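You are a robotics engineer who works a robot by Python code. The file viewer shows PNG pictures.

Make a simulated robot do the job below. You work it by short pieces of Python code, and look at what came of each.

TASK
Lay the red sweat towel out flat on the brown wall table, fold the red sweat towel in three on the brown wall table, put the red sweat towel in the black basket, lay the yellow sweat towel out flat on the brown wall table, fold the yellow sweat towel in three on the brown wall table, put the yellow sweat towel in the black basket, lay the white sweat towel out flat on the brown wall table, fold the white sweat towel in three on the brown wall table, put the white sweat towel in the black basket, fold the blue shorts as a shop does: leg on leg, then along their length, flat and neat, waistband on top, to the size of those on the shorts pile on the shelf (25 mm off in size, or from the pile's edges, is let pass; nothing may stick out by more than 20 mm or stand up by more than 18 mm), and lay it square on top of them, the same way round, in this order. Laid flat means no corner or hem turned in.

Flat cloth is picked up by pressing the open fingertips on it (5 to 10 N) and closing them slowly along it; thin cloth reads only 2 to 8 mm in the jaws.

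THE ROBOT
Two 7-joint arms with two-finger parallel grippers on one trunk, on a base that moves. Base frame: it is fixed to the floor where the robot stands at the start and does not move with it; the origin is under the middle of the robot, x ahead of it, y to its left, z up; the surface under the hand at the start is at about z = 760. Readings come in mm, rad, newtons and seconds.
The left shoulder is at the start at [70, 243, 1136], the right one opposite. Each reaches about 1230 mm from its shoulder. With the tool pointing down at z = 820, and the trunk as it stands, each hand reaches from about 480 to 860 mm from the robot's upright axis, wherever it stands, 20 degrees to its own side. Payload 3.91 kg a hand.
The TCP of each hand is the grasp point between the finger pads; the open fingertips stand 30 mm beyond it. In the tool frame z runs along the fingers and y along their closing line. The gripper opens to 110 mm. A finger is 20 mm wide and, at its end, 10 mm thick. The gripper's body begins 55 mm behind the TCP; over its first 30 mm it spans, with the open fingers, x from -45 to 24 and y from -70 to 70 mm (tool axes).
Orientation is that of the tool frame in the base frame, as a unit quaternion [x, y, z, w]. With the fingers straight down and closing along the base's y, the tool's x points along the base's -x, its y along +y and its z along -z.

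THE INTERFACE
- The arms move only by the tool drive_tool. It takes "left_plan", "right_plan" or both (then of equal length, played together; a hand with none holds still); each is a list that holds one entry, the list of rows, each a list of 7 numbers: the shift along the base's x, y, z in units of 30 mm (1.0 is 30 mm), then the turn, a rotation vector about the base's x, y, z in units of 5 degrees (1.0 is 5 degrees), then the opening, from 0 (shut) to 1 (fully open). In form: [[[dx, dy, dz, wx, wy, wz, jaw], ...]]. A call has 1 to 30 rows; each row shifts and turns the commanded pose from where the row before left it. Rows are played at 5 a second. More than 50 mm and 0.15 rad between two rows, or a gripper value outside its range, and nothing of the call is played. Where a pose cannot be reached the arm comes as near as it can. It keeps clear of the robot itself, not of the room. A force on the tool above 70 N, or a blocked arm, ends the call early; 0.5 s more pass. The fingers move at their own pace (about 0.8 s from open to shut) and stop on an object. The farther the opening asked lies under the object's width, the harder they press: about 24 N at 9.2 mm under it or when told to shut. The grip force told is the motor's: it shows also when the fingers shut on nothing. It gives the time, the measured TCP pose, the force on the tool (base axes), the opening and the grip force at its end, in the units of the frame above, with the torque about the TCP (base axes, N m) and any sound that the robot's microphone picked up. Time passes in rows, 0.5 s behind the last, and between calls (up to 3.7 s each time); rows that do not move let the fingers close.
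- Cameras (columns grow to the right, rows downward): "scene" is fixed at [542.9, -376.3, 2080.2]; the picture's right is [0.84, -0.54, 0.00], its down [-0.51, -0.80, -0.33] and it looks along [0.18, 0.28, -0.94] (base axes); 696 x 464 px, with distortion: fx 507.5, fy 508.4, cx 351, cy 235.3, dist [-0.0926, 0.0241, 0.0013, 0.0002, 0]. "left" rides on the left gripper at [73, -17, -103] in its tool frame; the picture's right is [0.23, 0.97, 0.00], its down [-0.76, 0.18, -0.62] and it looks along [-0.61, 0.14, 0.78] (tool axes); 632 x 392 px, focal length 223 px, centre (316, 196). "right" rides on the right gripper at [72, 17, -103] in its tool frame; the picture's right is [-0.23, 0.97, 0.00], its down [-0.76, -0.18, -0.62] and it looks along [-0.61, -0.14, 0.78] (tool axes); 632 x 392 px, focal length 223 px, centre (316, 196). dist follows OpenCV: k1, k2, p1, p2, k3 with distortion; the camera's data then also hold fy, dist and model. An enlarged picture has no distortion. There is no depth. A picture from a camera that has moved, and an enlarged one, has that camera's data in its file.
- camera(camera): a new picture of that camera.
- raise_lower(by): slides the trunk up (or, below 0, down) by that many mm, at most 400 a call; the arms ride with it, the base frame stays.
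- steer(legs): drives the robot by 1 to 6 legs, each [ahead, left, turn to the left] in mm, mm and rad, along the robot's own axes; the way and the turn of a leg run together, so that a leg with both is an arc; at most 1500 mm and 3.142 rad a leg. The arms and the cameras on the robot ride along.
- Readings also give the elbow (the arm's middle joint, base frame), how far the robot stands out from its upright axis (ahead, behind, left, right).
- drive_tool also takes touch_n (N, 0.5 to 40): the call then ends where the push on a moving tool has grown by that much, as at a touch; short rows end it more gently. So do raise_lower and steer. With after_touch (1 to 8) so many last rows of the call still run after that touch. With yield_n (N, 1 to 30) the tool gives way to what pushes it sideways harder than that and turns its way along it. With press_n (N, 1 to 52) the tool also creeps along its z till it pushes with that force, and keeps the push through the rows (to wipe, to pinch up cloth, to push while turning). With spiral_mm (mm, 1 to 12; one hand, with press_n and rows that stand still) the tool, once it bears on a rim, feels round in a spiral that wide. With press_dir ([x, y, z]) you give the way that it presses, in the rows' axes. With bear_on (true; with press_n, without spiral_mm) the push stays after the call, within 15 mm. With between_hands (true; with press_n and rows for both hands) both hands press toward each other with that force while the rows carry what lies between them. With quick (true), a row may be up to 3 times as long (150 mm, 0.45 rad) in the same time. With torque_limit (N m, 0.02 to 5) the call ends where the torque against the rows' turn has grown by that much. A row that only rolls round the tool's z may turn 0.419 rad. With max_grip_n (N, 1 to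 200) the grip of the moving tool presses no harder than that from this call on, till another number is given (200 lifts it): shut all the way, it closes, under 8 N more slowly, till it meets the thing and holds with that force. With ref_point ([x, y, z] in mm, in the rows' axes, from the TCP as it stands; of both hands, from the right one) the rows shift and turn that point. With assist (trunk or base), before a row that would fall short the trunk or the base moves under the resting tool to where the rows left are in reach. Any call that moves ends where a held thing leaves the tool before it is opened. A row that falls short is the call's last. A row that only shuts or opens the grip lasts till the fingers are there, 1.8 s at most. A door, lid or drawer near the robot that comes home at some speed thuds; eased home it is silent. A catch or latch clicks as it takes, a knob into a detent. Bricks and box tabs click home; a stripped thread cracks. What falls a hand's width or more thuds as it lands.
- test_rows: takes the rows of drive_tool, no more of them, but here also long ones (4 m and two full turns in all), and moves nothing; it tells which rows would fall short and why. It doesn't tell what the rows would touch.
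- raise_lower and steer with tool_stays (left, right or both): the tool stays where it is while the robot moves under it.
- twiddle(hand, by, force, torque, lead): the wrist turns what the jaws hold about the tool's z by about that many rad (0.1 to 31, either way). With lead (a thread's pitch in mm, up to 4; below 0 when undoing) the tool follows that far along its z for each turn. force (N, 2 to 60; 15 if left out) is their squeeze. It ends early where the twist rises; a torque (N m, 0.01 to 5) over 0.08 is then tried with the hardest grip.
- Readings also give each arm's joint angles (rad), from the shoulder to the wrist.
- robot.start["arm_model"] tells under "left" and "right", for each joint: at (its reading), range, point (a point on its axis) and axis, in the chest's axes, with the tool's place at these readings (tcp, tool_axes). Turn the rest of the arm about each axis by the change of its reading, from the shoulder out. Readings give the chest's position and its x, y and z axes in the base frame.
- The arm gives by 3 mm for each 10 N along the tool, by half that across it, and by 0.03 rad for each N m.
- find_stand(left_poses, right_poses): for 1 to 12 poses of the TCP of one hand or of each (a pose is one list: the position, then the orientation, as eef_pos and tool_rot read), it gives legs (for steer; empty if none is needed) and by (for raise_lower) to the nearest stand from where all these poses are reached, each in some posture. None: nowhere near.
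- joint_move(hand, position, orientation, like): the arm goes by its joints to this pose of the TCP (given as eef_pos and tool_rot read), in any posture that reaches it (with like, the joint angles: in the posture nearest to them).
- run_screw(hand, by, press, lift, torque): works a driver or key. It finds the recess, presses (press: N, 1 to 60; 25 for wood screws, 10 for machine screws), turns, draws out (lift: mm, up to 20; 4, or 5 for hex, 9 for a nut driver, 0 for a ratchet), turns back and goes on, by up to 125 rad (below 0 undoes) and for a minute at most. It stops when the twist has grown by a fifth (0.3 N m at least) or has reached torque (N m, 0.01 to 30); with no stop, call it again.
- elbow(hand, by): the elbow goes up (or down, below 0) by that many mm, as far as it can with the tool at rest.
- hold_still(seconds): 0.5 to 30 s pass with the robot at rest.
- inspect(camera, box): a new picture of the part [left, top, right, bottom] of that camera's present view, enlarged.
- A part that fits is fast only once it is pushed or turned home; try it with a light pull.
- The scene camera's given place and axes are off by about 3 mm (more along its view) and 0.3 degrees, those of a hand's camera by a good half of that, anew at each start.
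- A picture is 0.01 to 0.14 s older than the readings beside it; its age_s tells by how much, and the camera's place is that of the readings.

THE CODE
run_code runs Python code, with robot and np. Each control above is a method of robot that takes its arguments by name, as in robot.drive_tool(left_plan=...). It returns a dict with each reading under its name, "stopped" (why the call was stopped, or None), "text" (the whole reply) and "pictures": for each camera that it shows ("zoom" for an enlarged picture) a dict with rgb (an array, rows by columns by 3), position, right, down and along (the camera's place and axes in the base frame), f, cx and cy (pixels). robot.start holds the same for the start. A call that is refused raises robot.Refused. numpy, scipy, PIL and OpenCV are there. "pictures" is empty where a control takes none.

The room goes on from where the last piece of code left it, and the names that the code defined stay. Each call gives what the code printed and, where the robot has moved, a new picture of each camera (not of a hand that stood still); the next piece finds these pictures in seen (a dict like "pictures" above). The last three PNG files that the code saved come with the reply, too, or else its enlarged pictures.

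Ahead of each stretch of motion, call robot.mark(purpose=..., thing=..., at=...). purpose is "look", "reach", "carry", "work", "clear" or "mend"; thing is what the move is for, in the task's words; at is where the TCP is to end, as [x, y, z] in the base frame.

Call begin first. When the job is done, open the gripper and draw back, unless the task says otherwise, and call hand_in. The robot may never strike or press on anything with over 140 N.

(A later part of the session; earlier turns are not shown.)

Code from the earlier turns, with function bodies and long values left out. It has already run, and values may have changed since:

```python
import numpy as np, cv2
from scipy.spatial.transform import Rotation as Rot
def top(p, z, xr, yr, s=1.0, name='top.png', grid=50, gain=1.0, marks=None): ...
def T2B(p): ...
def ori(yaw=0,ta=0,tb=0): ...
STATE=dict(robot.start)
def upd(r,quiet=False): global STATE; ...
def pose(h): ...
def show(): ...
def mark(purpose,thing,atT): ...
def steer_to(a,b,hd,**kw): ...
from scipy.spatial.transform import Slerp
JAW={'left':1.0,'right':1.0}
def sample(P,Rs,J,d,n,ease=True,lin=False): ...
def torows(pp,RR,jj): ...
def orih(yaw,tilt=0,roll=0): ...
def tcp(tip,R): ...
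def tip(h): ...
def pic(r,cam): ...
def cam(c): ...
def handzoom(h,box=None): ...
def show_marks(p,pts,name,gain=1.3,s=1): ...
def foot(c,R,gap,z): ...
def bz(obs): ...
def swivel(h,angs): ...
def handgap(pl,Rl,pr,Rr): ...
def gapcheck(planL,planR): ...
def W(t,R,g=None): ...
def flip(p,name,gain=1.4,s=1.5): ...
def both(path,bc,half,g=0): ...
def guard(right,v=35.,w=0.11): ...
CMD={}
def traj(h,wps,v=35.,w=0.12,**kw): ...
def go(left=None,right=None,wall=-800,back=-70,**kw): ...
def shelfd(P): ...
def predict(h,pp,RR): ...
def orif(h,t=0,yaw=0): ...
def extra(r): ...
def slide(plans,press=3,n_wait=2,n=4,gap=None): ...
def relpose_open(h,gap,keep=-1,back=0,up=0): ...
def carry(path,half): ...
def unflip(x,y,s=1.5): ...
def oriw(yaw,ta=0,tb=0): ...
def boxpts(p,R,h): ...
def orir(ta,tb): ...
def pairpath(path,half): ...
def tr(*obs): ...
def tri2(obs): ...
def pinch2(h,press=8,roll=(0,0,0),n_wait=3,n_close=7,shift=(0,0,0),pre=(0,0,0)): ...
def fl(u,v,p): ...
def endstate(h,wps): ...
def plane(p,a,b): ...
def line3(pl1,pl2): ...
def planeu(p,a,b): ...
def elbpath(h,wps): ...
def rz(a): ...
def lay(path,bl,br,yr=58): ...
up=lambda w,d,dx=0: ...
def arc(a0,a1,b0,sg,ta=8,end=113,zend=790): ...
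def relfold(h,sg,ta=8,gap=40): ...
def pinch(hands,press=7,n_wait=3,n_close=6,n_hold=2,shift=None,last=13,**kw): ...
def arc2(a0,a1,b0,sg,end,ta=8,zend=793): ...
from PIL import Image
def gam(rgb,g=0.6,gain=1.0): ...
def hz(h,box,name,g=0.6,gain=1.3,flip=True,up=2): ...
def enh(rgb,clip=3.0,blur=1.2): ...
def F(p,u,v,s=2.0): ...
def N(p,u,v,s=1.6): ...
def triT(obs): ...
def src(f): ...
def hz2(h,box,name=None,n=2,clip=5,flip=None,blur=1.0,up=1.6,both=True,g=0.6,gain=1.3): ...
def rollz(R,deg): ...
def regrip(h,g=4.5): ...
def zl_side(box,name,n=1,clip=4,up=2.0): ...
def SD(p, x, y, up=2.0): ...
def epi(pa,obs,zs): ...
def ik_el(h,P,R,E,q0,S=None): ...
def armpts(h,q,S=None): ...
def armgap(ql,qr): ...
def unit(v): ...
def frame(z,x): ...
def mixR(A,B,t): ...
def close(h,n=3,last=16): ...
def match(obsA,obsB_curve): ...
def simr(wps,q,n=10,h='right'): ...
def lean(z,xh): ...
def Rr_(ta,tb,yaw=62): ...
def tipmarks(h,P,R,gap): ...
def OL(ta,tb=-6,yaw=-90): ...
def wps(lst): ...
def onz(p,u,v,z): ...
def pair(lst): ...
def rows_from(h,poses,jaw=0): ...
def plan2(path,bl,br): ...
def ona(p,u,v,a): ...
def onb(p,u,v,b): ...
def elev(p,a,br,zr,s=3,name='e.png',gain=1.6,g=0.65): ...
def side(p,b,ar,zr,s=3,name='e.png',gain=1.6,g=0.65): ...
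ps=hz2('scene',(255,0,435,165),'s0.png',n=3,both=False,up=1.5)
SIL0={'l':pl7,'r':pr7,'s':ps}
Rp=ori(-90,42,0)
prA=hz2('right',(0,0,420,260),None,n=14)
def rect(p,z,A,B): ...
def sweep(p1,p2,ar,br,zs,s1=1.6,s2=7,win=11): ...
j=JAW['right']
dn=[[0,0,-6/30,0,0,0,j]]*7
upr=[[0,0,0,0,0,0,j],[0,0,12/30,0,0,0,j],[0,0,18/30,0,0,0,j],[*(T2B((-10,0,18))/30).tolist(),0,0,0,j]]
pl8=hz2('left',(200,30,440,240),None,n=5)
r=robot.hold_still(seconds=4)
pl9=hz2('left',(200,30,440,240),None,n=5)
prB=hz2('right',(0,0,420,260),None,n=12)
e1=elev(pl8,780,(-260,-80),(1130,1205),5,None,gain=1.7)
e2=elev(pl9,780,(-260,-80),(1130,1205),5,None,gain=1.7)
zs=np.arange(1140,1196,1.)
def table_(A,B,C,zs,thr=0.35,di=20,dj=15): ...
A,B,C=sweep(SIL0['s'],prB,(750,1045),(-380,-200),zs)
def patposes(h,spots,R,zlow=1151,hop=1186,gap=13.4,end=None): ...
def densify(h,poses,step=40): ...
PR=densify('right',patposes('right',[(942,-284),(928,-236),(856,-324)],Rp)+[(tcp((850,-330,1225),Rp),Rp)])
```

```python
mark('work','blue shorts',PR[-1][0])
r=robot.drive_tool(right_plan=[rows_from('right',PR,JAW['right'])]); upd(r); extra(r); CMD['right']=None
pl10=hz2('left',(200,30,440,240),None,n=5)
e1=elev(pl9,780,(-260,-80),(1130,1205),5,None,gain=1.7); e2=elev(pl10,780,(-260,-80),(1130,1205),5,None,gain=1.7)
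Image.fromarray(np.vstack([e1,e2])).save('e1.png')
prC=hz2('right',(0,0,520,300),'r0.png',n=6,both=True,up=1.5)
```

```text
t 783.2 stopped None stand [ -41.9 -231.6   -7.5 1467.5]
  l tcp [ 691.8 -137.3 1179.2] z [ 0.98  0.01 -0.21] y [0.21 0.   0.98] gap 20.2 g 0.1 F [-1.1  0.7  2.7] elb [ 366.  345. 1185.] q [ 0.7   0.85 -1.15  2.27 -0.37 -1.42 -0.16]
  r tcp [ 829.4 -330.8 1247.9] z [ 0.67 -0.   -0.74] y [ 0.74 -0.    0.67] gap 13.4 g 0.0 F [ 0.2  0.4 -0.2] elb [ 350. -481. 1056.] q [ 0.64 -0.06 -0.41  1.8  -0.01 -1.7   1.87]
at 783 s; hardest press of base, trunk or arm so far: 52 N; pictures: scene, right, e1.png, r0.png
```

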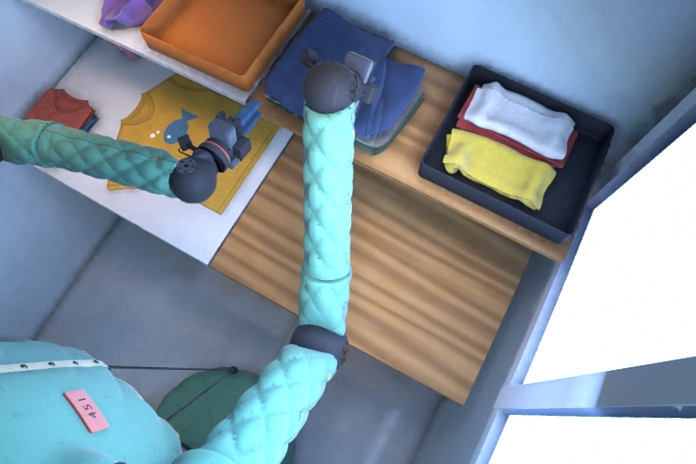

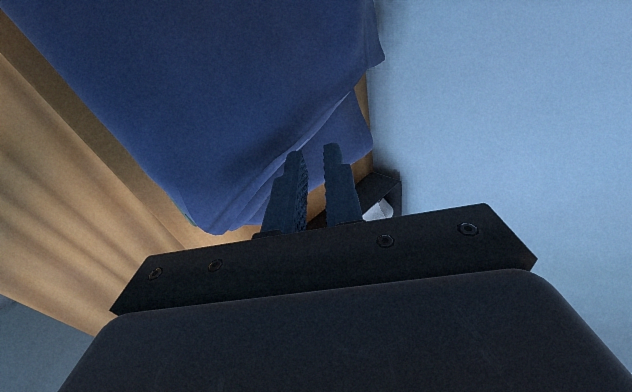

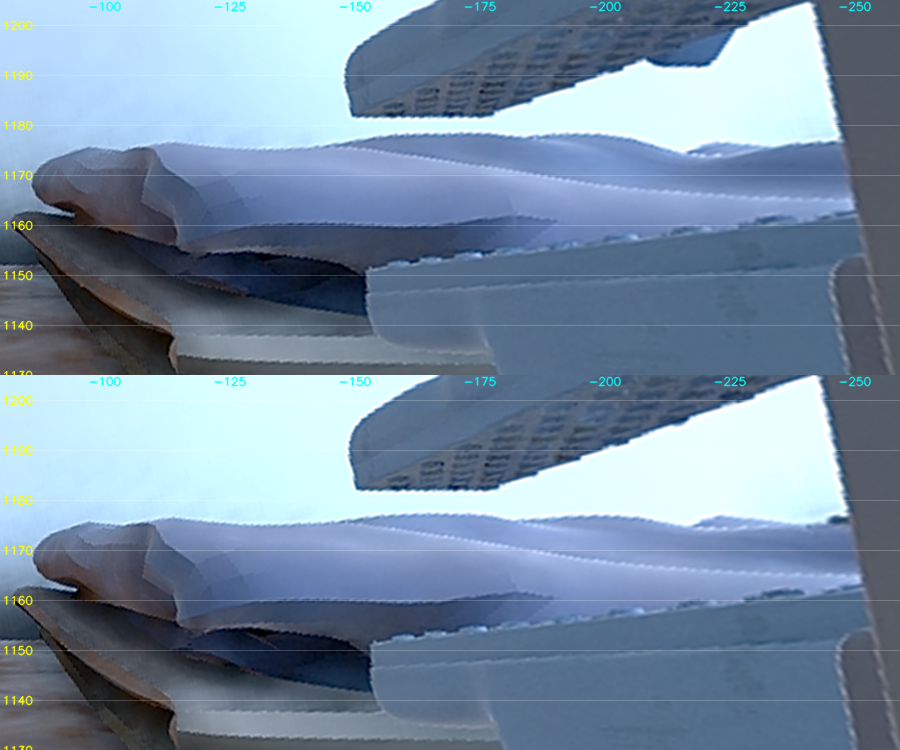

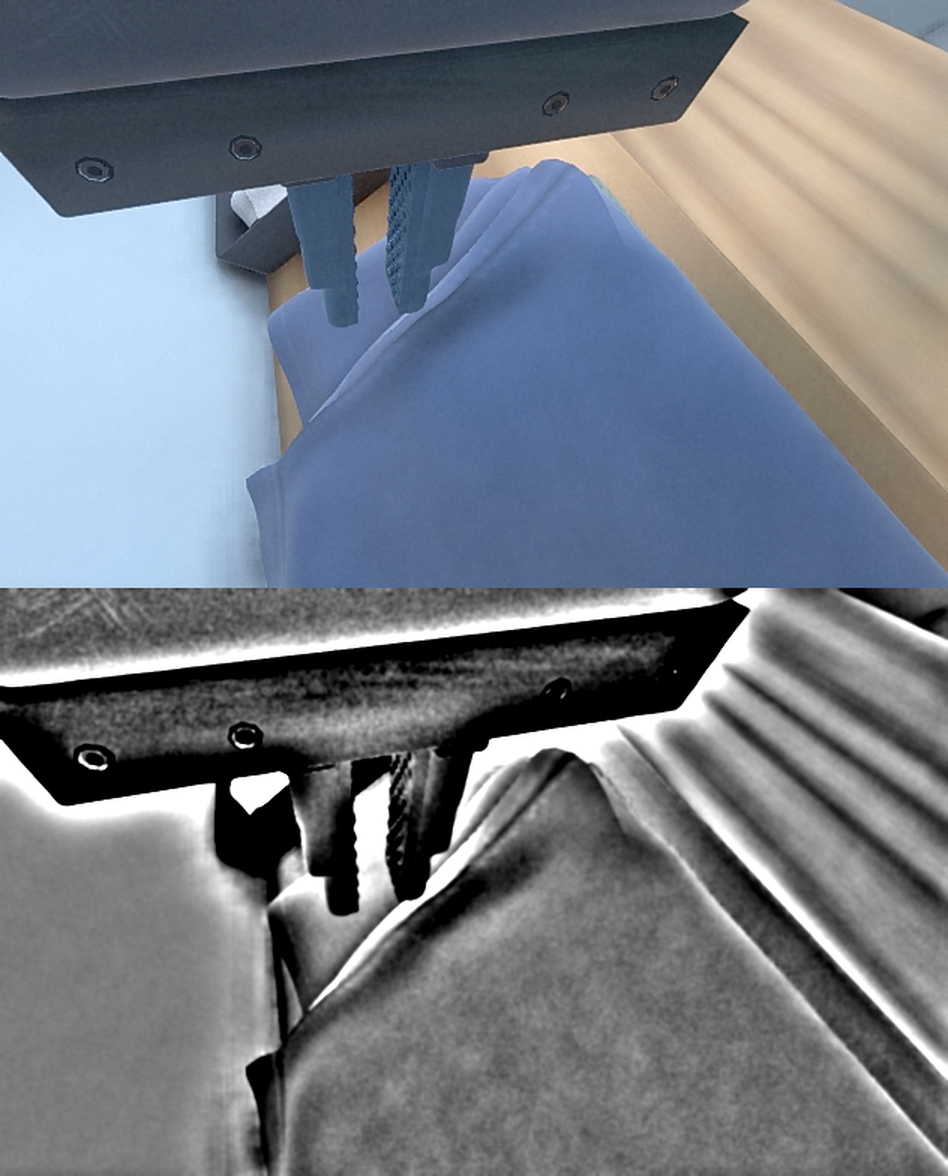

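```python
RLp=ori(-90,70,0)
PL=[(tcp((735,-134,1205),ori(-90,74,0)),ori(-90,74,0))]+patposes('left',[(822,-127),(822,-168)],RLp,zlow=1152,hop=1188,gap=20)
RLe=ori(-90,78,0)
PL+=[(tcp((770,-150,1212),ori(-90,73,0)),ori(-90,73,0)),(tcp((715,-140,1195),ori(-90,77,0)),ori(-90,77,0)),(tcp((680,-138,1180),RLe),RLe)]
PR=patposes('right',[(1008,-290),(950,-382)],Rp,zlow=1149,hop=1186)
PR+=[(tcp((880,-378,1228),ori(-90,50,0)),ori(-90,50,0)),(tcp((780,-374,1222),ori(-90,64,0)),ori(-90,64,0))]
PL=densify('left',PL); PR=densify('right',PR,45)
print(len(PL),len(PR))
n=max(len(PL),len(PR)); PL+= [PL[-1]]*(n-len(PL)); PR+=[PR[-1]]*(n-len(PR))
print([round(handgap(a[0],a[1],b[0],b[1])) for a,b in zip(PL,PR)])
print([round(shelfd(boxpts(p,R,'left')).min()) for p,R in PL])
bl=np.concatenate([boxpts(p,R,'left') for p,R in PL]); m=bl[:,1]>-85; print('left parts past b=-85: max a',bl[m][:,0].max().round(),'; min z of those with a>715',bl[m&(bl[:,0]>715)][:,2].min().round() if (m&(bl[:,0]>715)).any() else None)
print('orange basket front rim',[onz(ps,*uv,1210).round() for uv in ((100/1.5,318/1.5),(30/1.5,292/1.5))], 'base',onz(ps,120/1.5,388/1.5,1110).round())
```

```text
23 24
[126, 120, 115, 110, 111, 109, 109, 109, 111, 110, 108, 109, 116, 113, 110, 109, 107, 107, 139, 131, 126, 122, 121, 100]
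[115, 91, 72, 63, 42, 31, 29, 29, 44, 63, 63, 63, 42, 31, 29, 29, 44, 63, 74, 92, 106, 126, 155, 155]
left parts past b=-85: max a 715.0 ; min z of those with a>715 None
orange basket front rim [array([ 758.,  -82., 1210.]), array([ 755.,  -43., 1210.])] base [ 778.  -59. 1110.]
at 783 s; hardest press of base, trunk or arm so far: 52 N; pictures: none, as the robot has not moved
```

```python
mark('work','blue shorts',tcp((962,-382,1160),Rp))
k=16
rl=rows_from('left',PL,JAW['left']); rr=rows_from('right',PR,JAW['right'])
# where the last pat ends
print([round(p[2]) for p,R in PL]); print([round(p[2]) for p,R in PR])
r=robot.drive_tool(left_plan=[rl[:19]],right_plan=[rr[:19]]); upd(r); extra(r)
CMD['left']=CMD['right']=None
if not r['stopped']:
    Re=ori(-90,78,0)
    mark('clear','blue shorts',tcp((670,-255,1185),Re))
    go(left=[W((760,-150,1210),ori(-90,74,0),24),W((672,-138,1176),Re,40)],right=[W((800,-374,1228),ori(-90,60,0),20),W((680,-380,1176),Re,40)],v=38,tail=1)
ps=hz2('scene',(255,0,435,165),'s0.png',n=4,both=False,up=1.5)
pl11=hz2('left',(200,30,440,260),None,n=5); pr11=hz2('right',(200,0,440,200),None,n=5)
print(pl11['position'],pr11['position'])
e1=elev(pl11,780,(-320,-80),(1120,1205),4.2,'e1.png',gain=1.7); e2=elev(pr11,780,(-430,-280),(1120,1205),6,'e2.png',gain=1.6)
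```

```text
[1213, 1215, 1216, 1217, 1195, 1184, 1181, 1181, 1197, 1217, 1217, 1217, 1195, 1184, 1181, 1181, 1197, 1217, 1219, 1221, 1211, 1202, 1186, 1186]
[1241, 1234, 1227, 1219, 1199, 1185, 1182, 1182, 1201, 1219, 1219, 1219, 1219, 1199, 1185, 1182, 1182, 1201, 1219, 1233, 1247, 1243, 1239, 1235]
t 787.6 stopped None stand [ -42.  -231.5   -7.5 1467.5]
  l tcp [ 771.1 -157.5 1215.2] z [ 0.95  0.01 -0.32] y [0.32 0.01 0.95] gap 20.2 g 0.0 F [-0.9  0.8  2.6] elb [ 417.  310. 1206.] q [ 0.83  0.78 -1.09  2.14 -0.12 -1.41 -0.26]
  r tcp [ 943.1 -381.7 1218.4] z [ 0.67 -0.   -0.74] y [0.74 0.   0.67] gap 13.4 g 0.0 F [-0.   0.4  0.5] elb [ 392. -498. 1098.] q [ 0.75 -0.04 -0.34  1.51  0.04 -1.5   1.81]
t 790.9 stopped None stand [ -42.  -231.5   -7.5 1466.9]
  l tcp [ 642.4 -137.7 1183.3] z [ 0.98 -0.01 -0.21] y [ 0.21 -0.    0.98] gap 41.2 g 0.2 F [-1.   0.8  3. ] elb [ 353.  354. 1182.] q [ 0.67  0.87 -1.17  2.36 -0.41 -1.48 -0.16]
  r tcp [ 650.6 -380.1 1183.5] z [ 0.98  0.   -0.21] y [ 0.21 -0.    0.98] gap 38.4 g 0.0 F [-0.1  0.4  0.4] elb [  81. -554.  936.] q [ 0.11  0.14 -0.46  2.24 -0.32 -0.99  2.  ]
["left joints allow a turn about the tool's z of: [3.84, -4.014]", "right joints allow a turn about the tool's z of: [0.698, -6.283]", 'hardest press of base, trunk or arm so far: 52 N', 'stops so far: 3']
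[ 538.2  -64.2 1187.9] [ 552.69 -308.18 1221.8 ]
at 791 s; hardest press of base, trunk or arm so far: 52 N; pictures: scene, right, left, s0.png, e1.png, e2.png
```

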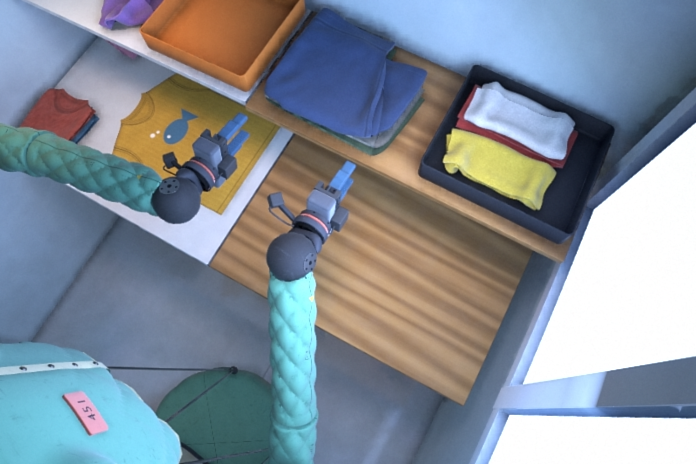

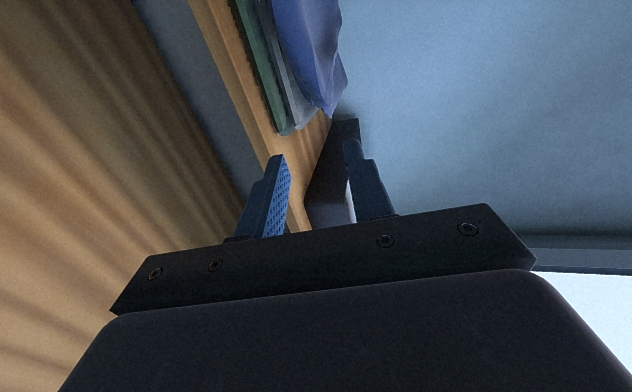

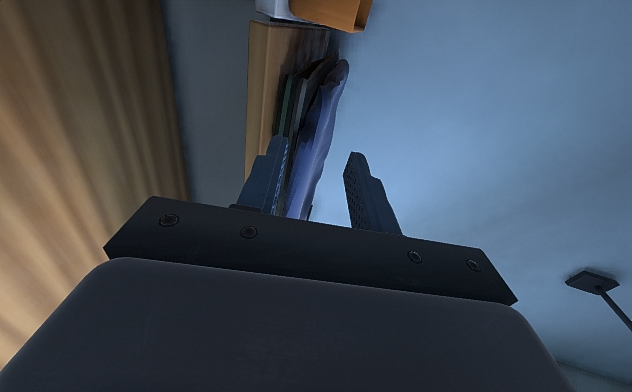

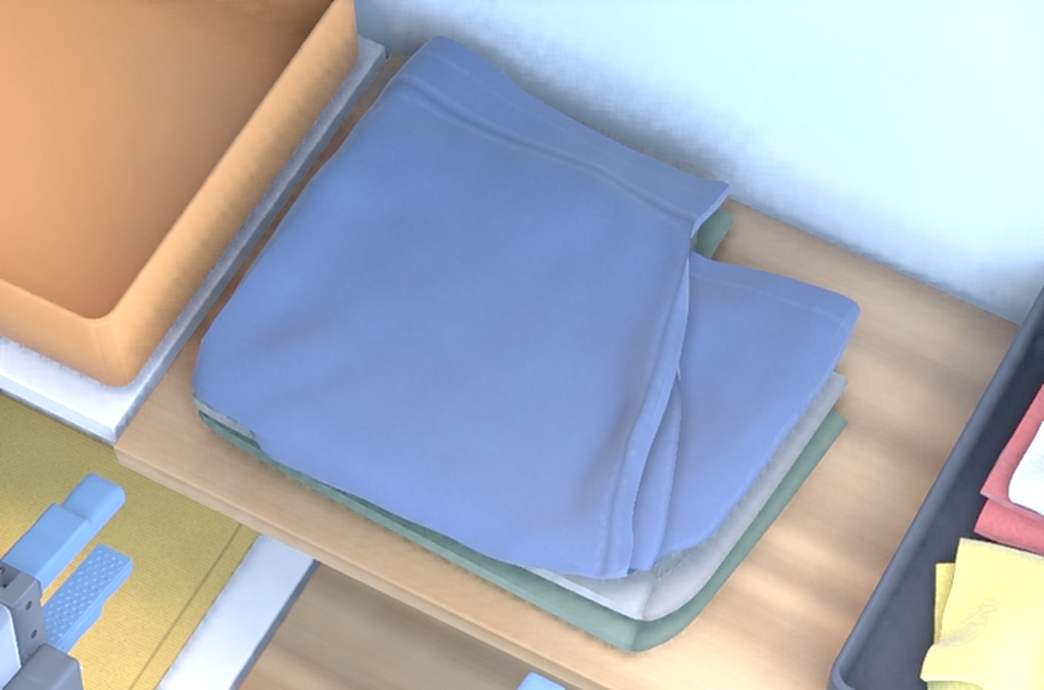

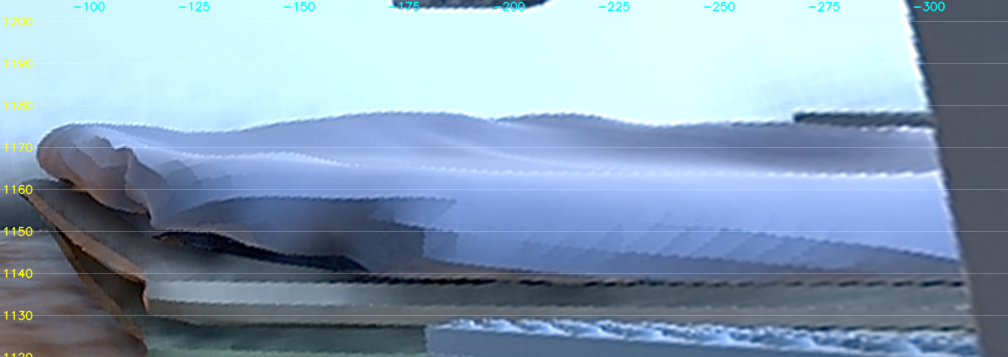

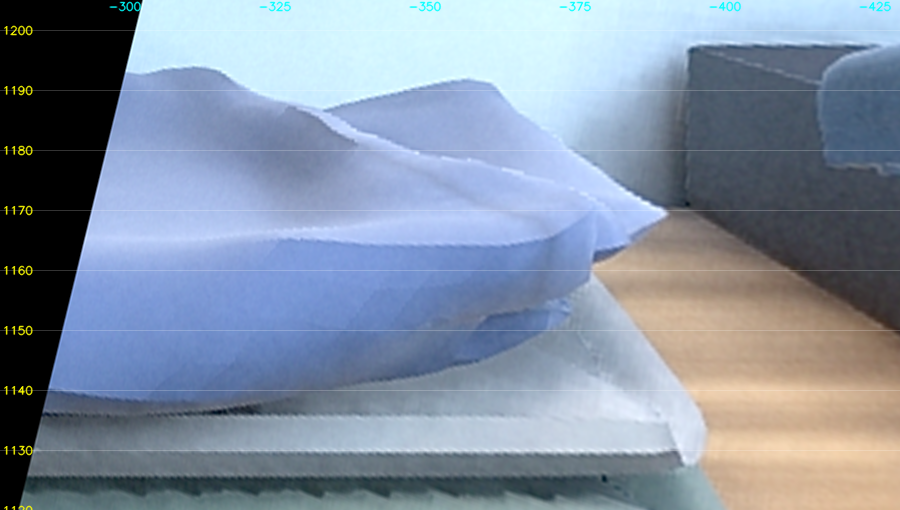

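```python
_=top(ps,1158,(720,1080),(-460,-70),2.4,'t1.png',grid=25,gain=1.3)
pts={'waist L':((437,37),1162),'waist R':((728,182),1163),'leg corner':((858,308),1161),'leg outer':((832,378),1152),'front mid':((400,510),1146),'front L':((194,392),1153),'front R':((625,576),1156),'left edge':((265,243),1165)}
for k_,(uv,z) in pts.items(): print(k_,onz(ps,uv[0]/1.5,uv[1]/1.5,z).round())
for k_,(uv,z) in {'grey front L':((193,398),1138),'grey front R':((643,619),1134),'grey leg':((846,380),1136)}.items(): print(k_,onz(ps,uv[0]/1.5,uv[1]/1.5,z).round())
pb=hz2('scene',(410,55,625,250),'s1.png',n=3,both=False,up=1.5,g=0.75,gain=1.1)
pa=hz2('scene',(0,0,696,464),'s2.png',n=2,both=False,up=1.5,g=0.8,gain=1.1)
```

```text
waist L [1033. -119. 1162.]
waist R [1022. -308. 1163.]
leg corner [ 983. -406. 1161.]
leg outer [ 943. -411. 1152.]
front mid [ 766. -247. 1146.]
front L [ 773. -118. 1153.]
front R [ 783. -371. 1156.]
left edge [ 865. -108. 1165.]
grey front L [ 777. -112. 1138.]
grey front R [ 776. -386. 1134.]
grey leg [ 957. -415. 1136.]
at 791 s; hardest press of base, trunk or arm so far: 52 N; pictures: t1.png, s1.png, s2.png
```

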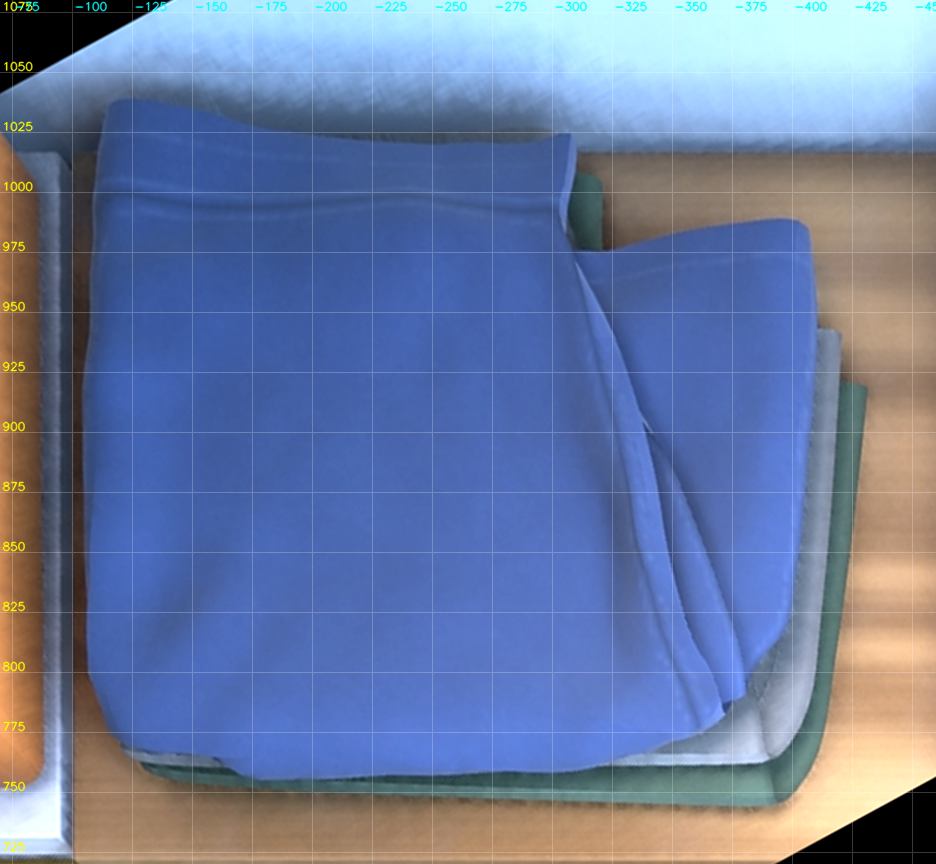

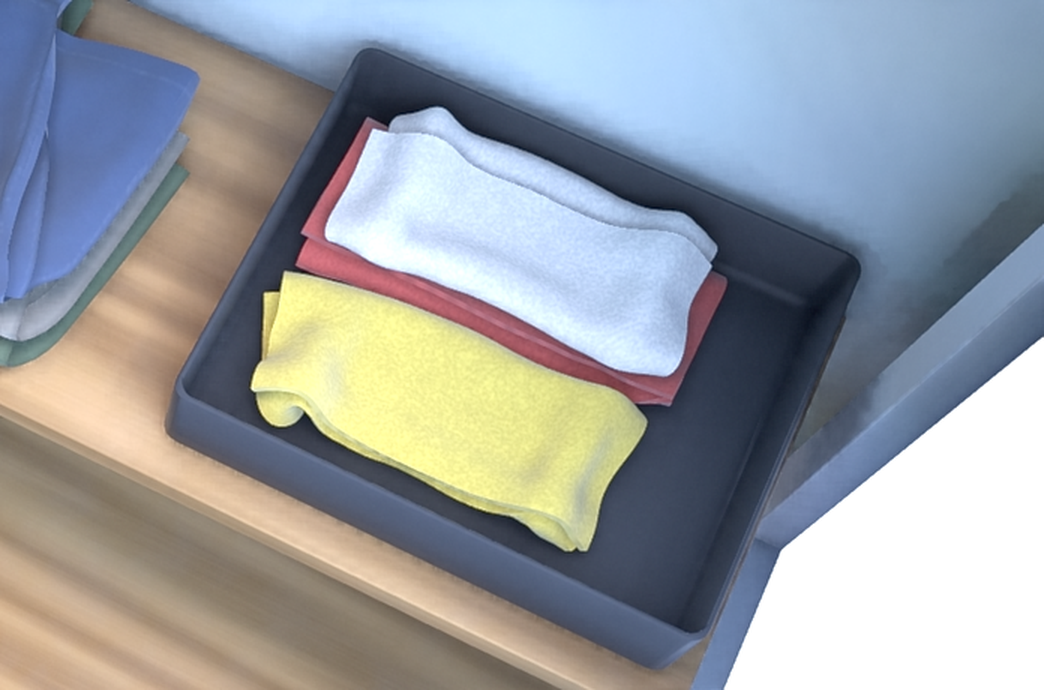

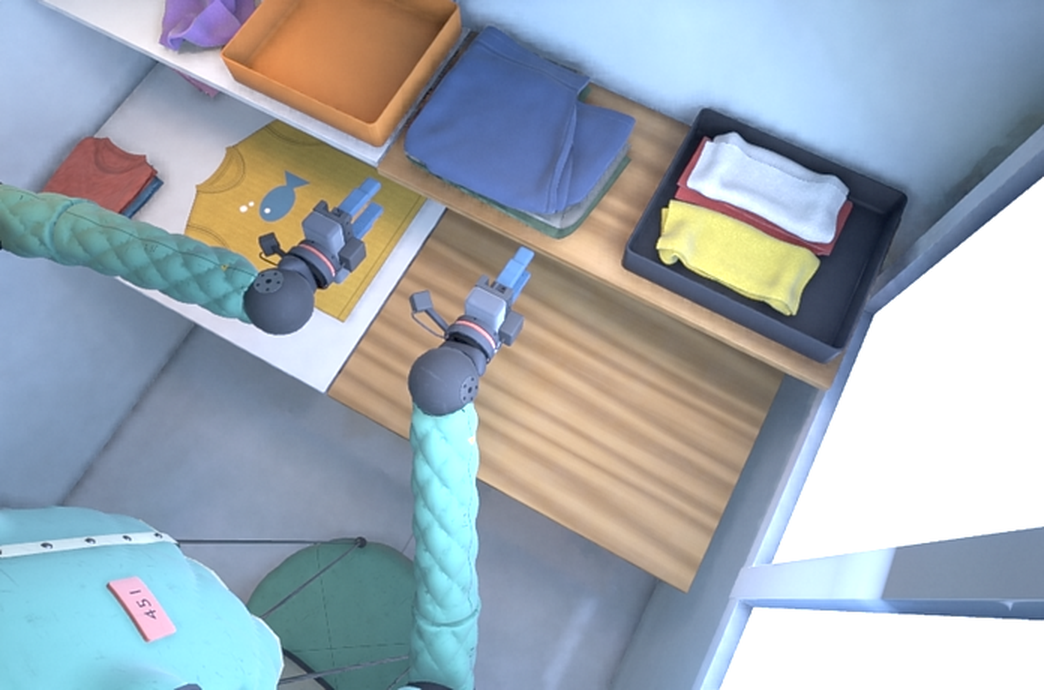

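```python
Rf=ori(-90,55,0)
Lf=[W((628,-138,1090),Rf,110)]; Rf_=[W((628,-380,1090),Rf,110)]
ql=simr(Lf,np.array(STATE['left_joint angles']),3,'left'); qr=simr(Rf_,np.array(STATE['right_joint angles']),3,'right'); print(armgap(ql,qr))
if abs(ql[5])<1.95 and abs(qr[5])<1.95 and ql[3]<2.47 and qr[3]<2.47:
    mark('clear','blue shorts',tcp((628,-259,1090),Rf))
    go(left=Lf,right=Rf_,v=35,tail=1)
    ps=hz2('scene',(240,0,625,255),'s0.png',n=2,both=False,up=1.5,g=0.75,gain=1.1)
```

```text
[ 0.65  0.89 -1.16  2.35 -0.27 -1.48 -0.16] 0.0 elb [ 346.  365. 1185.] wr [ 446. -124. 1223.] shelf 171
[ 0.64  0.89 -1.15  2.35 -0.14 -1.5  -0.17] 0.0 elb [ 343.  365. 1183.] wr [ 443. -124. 1222.] shelf 171
[ 0.63  0.89 -1.15  2.35 -0.02 -1.52 -0.19] 0.0 elb [ 341.  364. 1180.] wr [ 444. -124. 1219.] shelf 162
[ 0.11  0.13 -0.47  2.23 -0.28 -1.12  1.97] 0.0 elb [  82. -543.  935.] wr [ 451. -366. 1223.] shelf 166
[ 0.1   0.13 -0.47  2.24 -0.23 -1.24  1.94] 0.0 elb [  76. -542.  934.] wr [ 446. -366. 1222.] shelf 168
[ 0.09  0.12 -0.47  2.24 -0.19 -1.36  1.92] 0.0 elb [  71. -538.  933.] wr [ 444. -366. 1219.] shelf 162
62
t 792.5 stopped None stand [ -41.9 -231.6   -7.5 1467.3]
  l tcp [ 603.7 -138.3 1107.9] z [ 0.82 -0.   -0.58] y [ 0.58 -0.    0.82] gap 109.8 g 0.0 F [-0.9  0.9  2.5] elb [ 343.  352. 1170.] q [ 0.63  0.86 -1.15  2.36 -0.04 -1.55 -0.2 ]
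  r tcp [ 602.9 -379.9 1108.4] z [ 0.82  0.   -0.57] y [0.57 0.   0.82] gap 109.8 g 0.1 F [0.1 0.3 0.3] elb [  61. -553.  934.] q [ 0.08  0.14 -0.46  2.27 -0.17 -1.36  1.93]
["left joints allow a turn about the tool's z of: [3.84, -3.665]", "right joints allow a turn about the tool's z of: [0.698, -6.283]", 'hardest press of base, trunk or arm so far: 52 N', 'stops so far: 3']
at 793 s; hardest press of base, trunk or arm so far: 52 N; pictures: scene, right, left, s0.png
```

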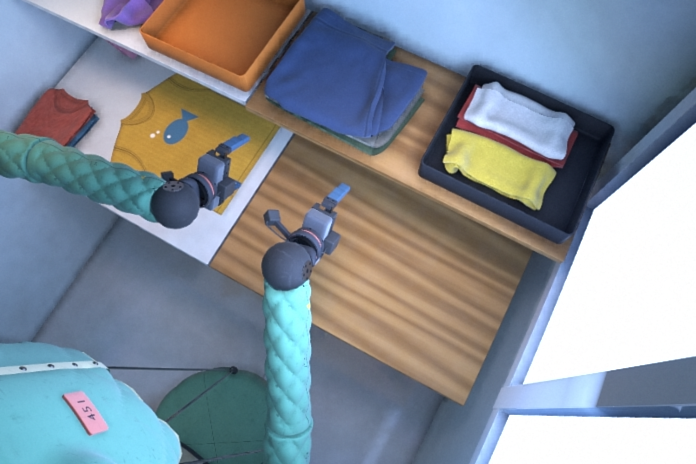

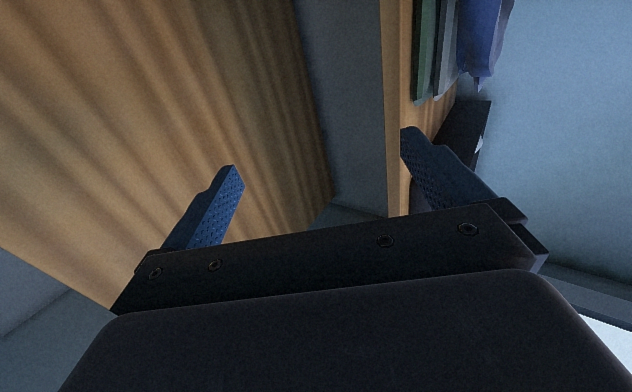

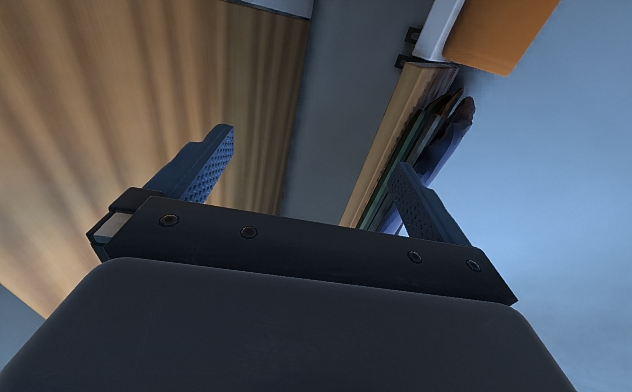

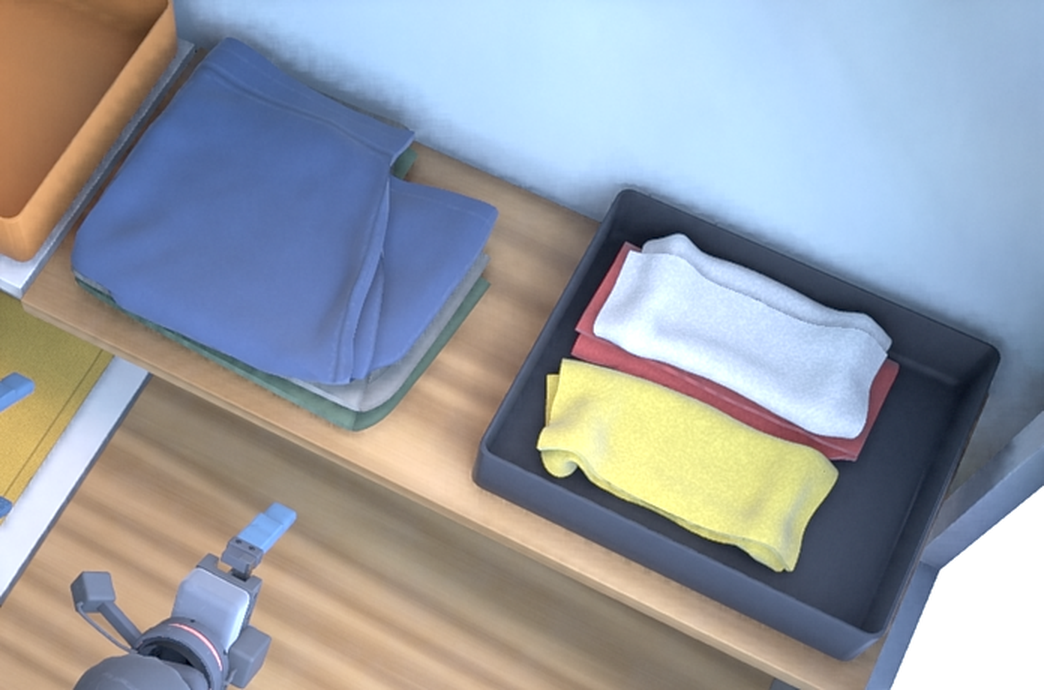

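Request:
hand_in()

```text
Handed in.
```

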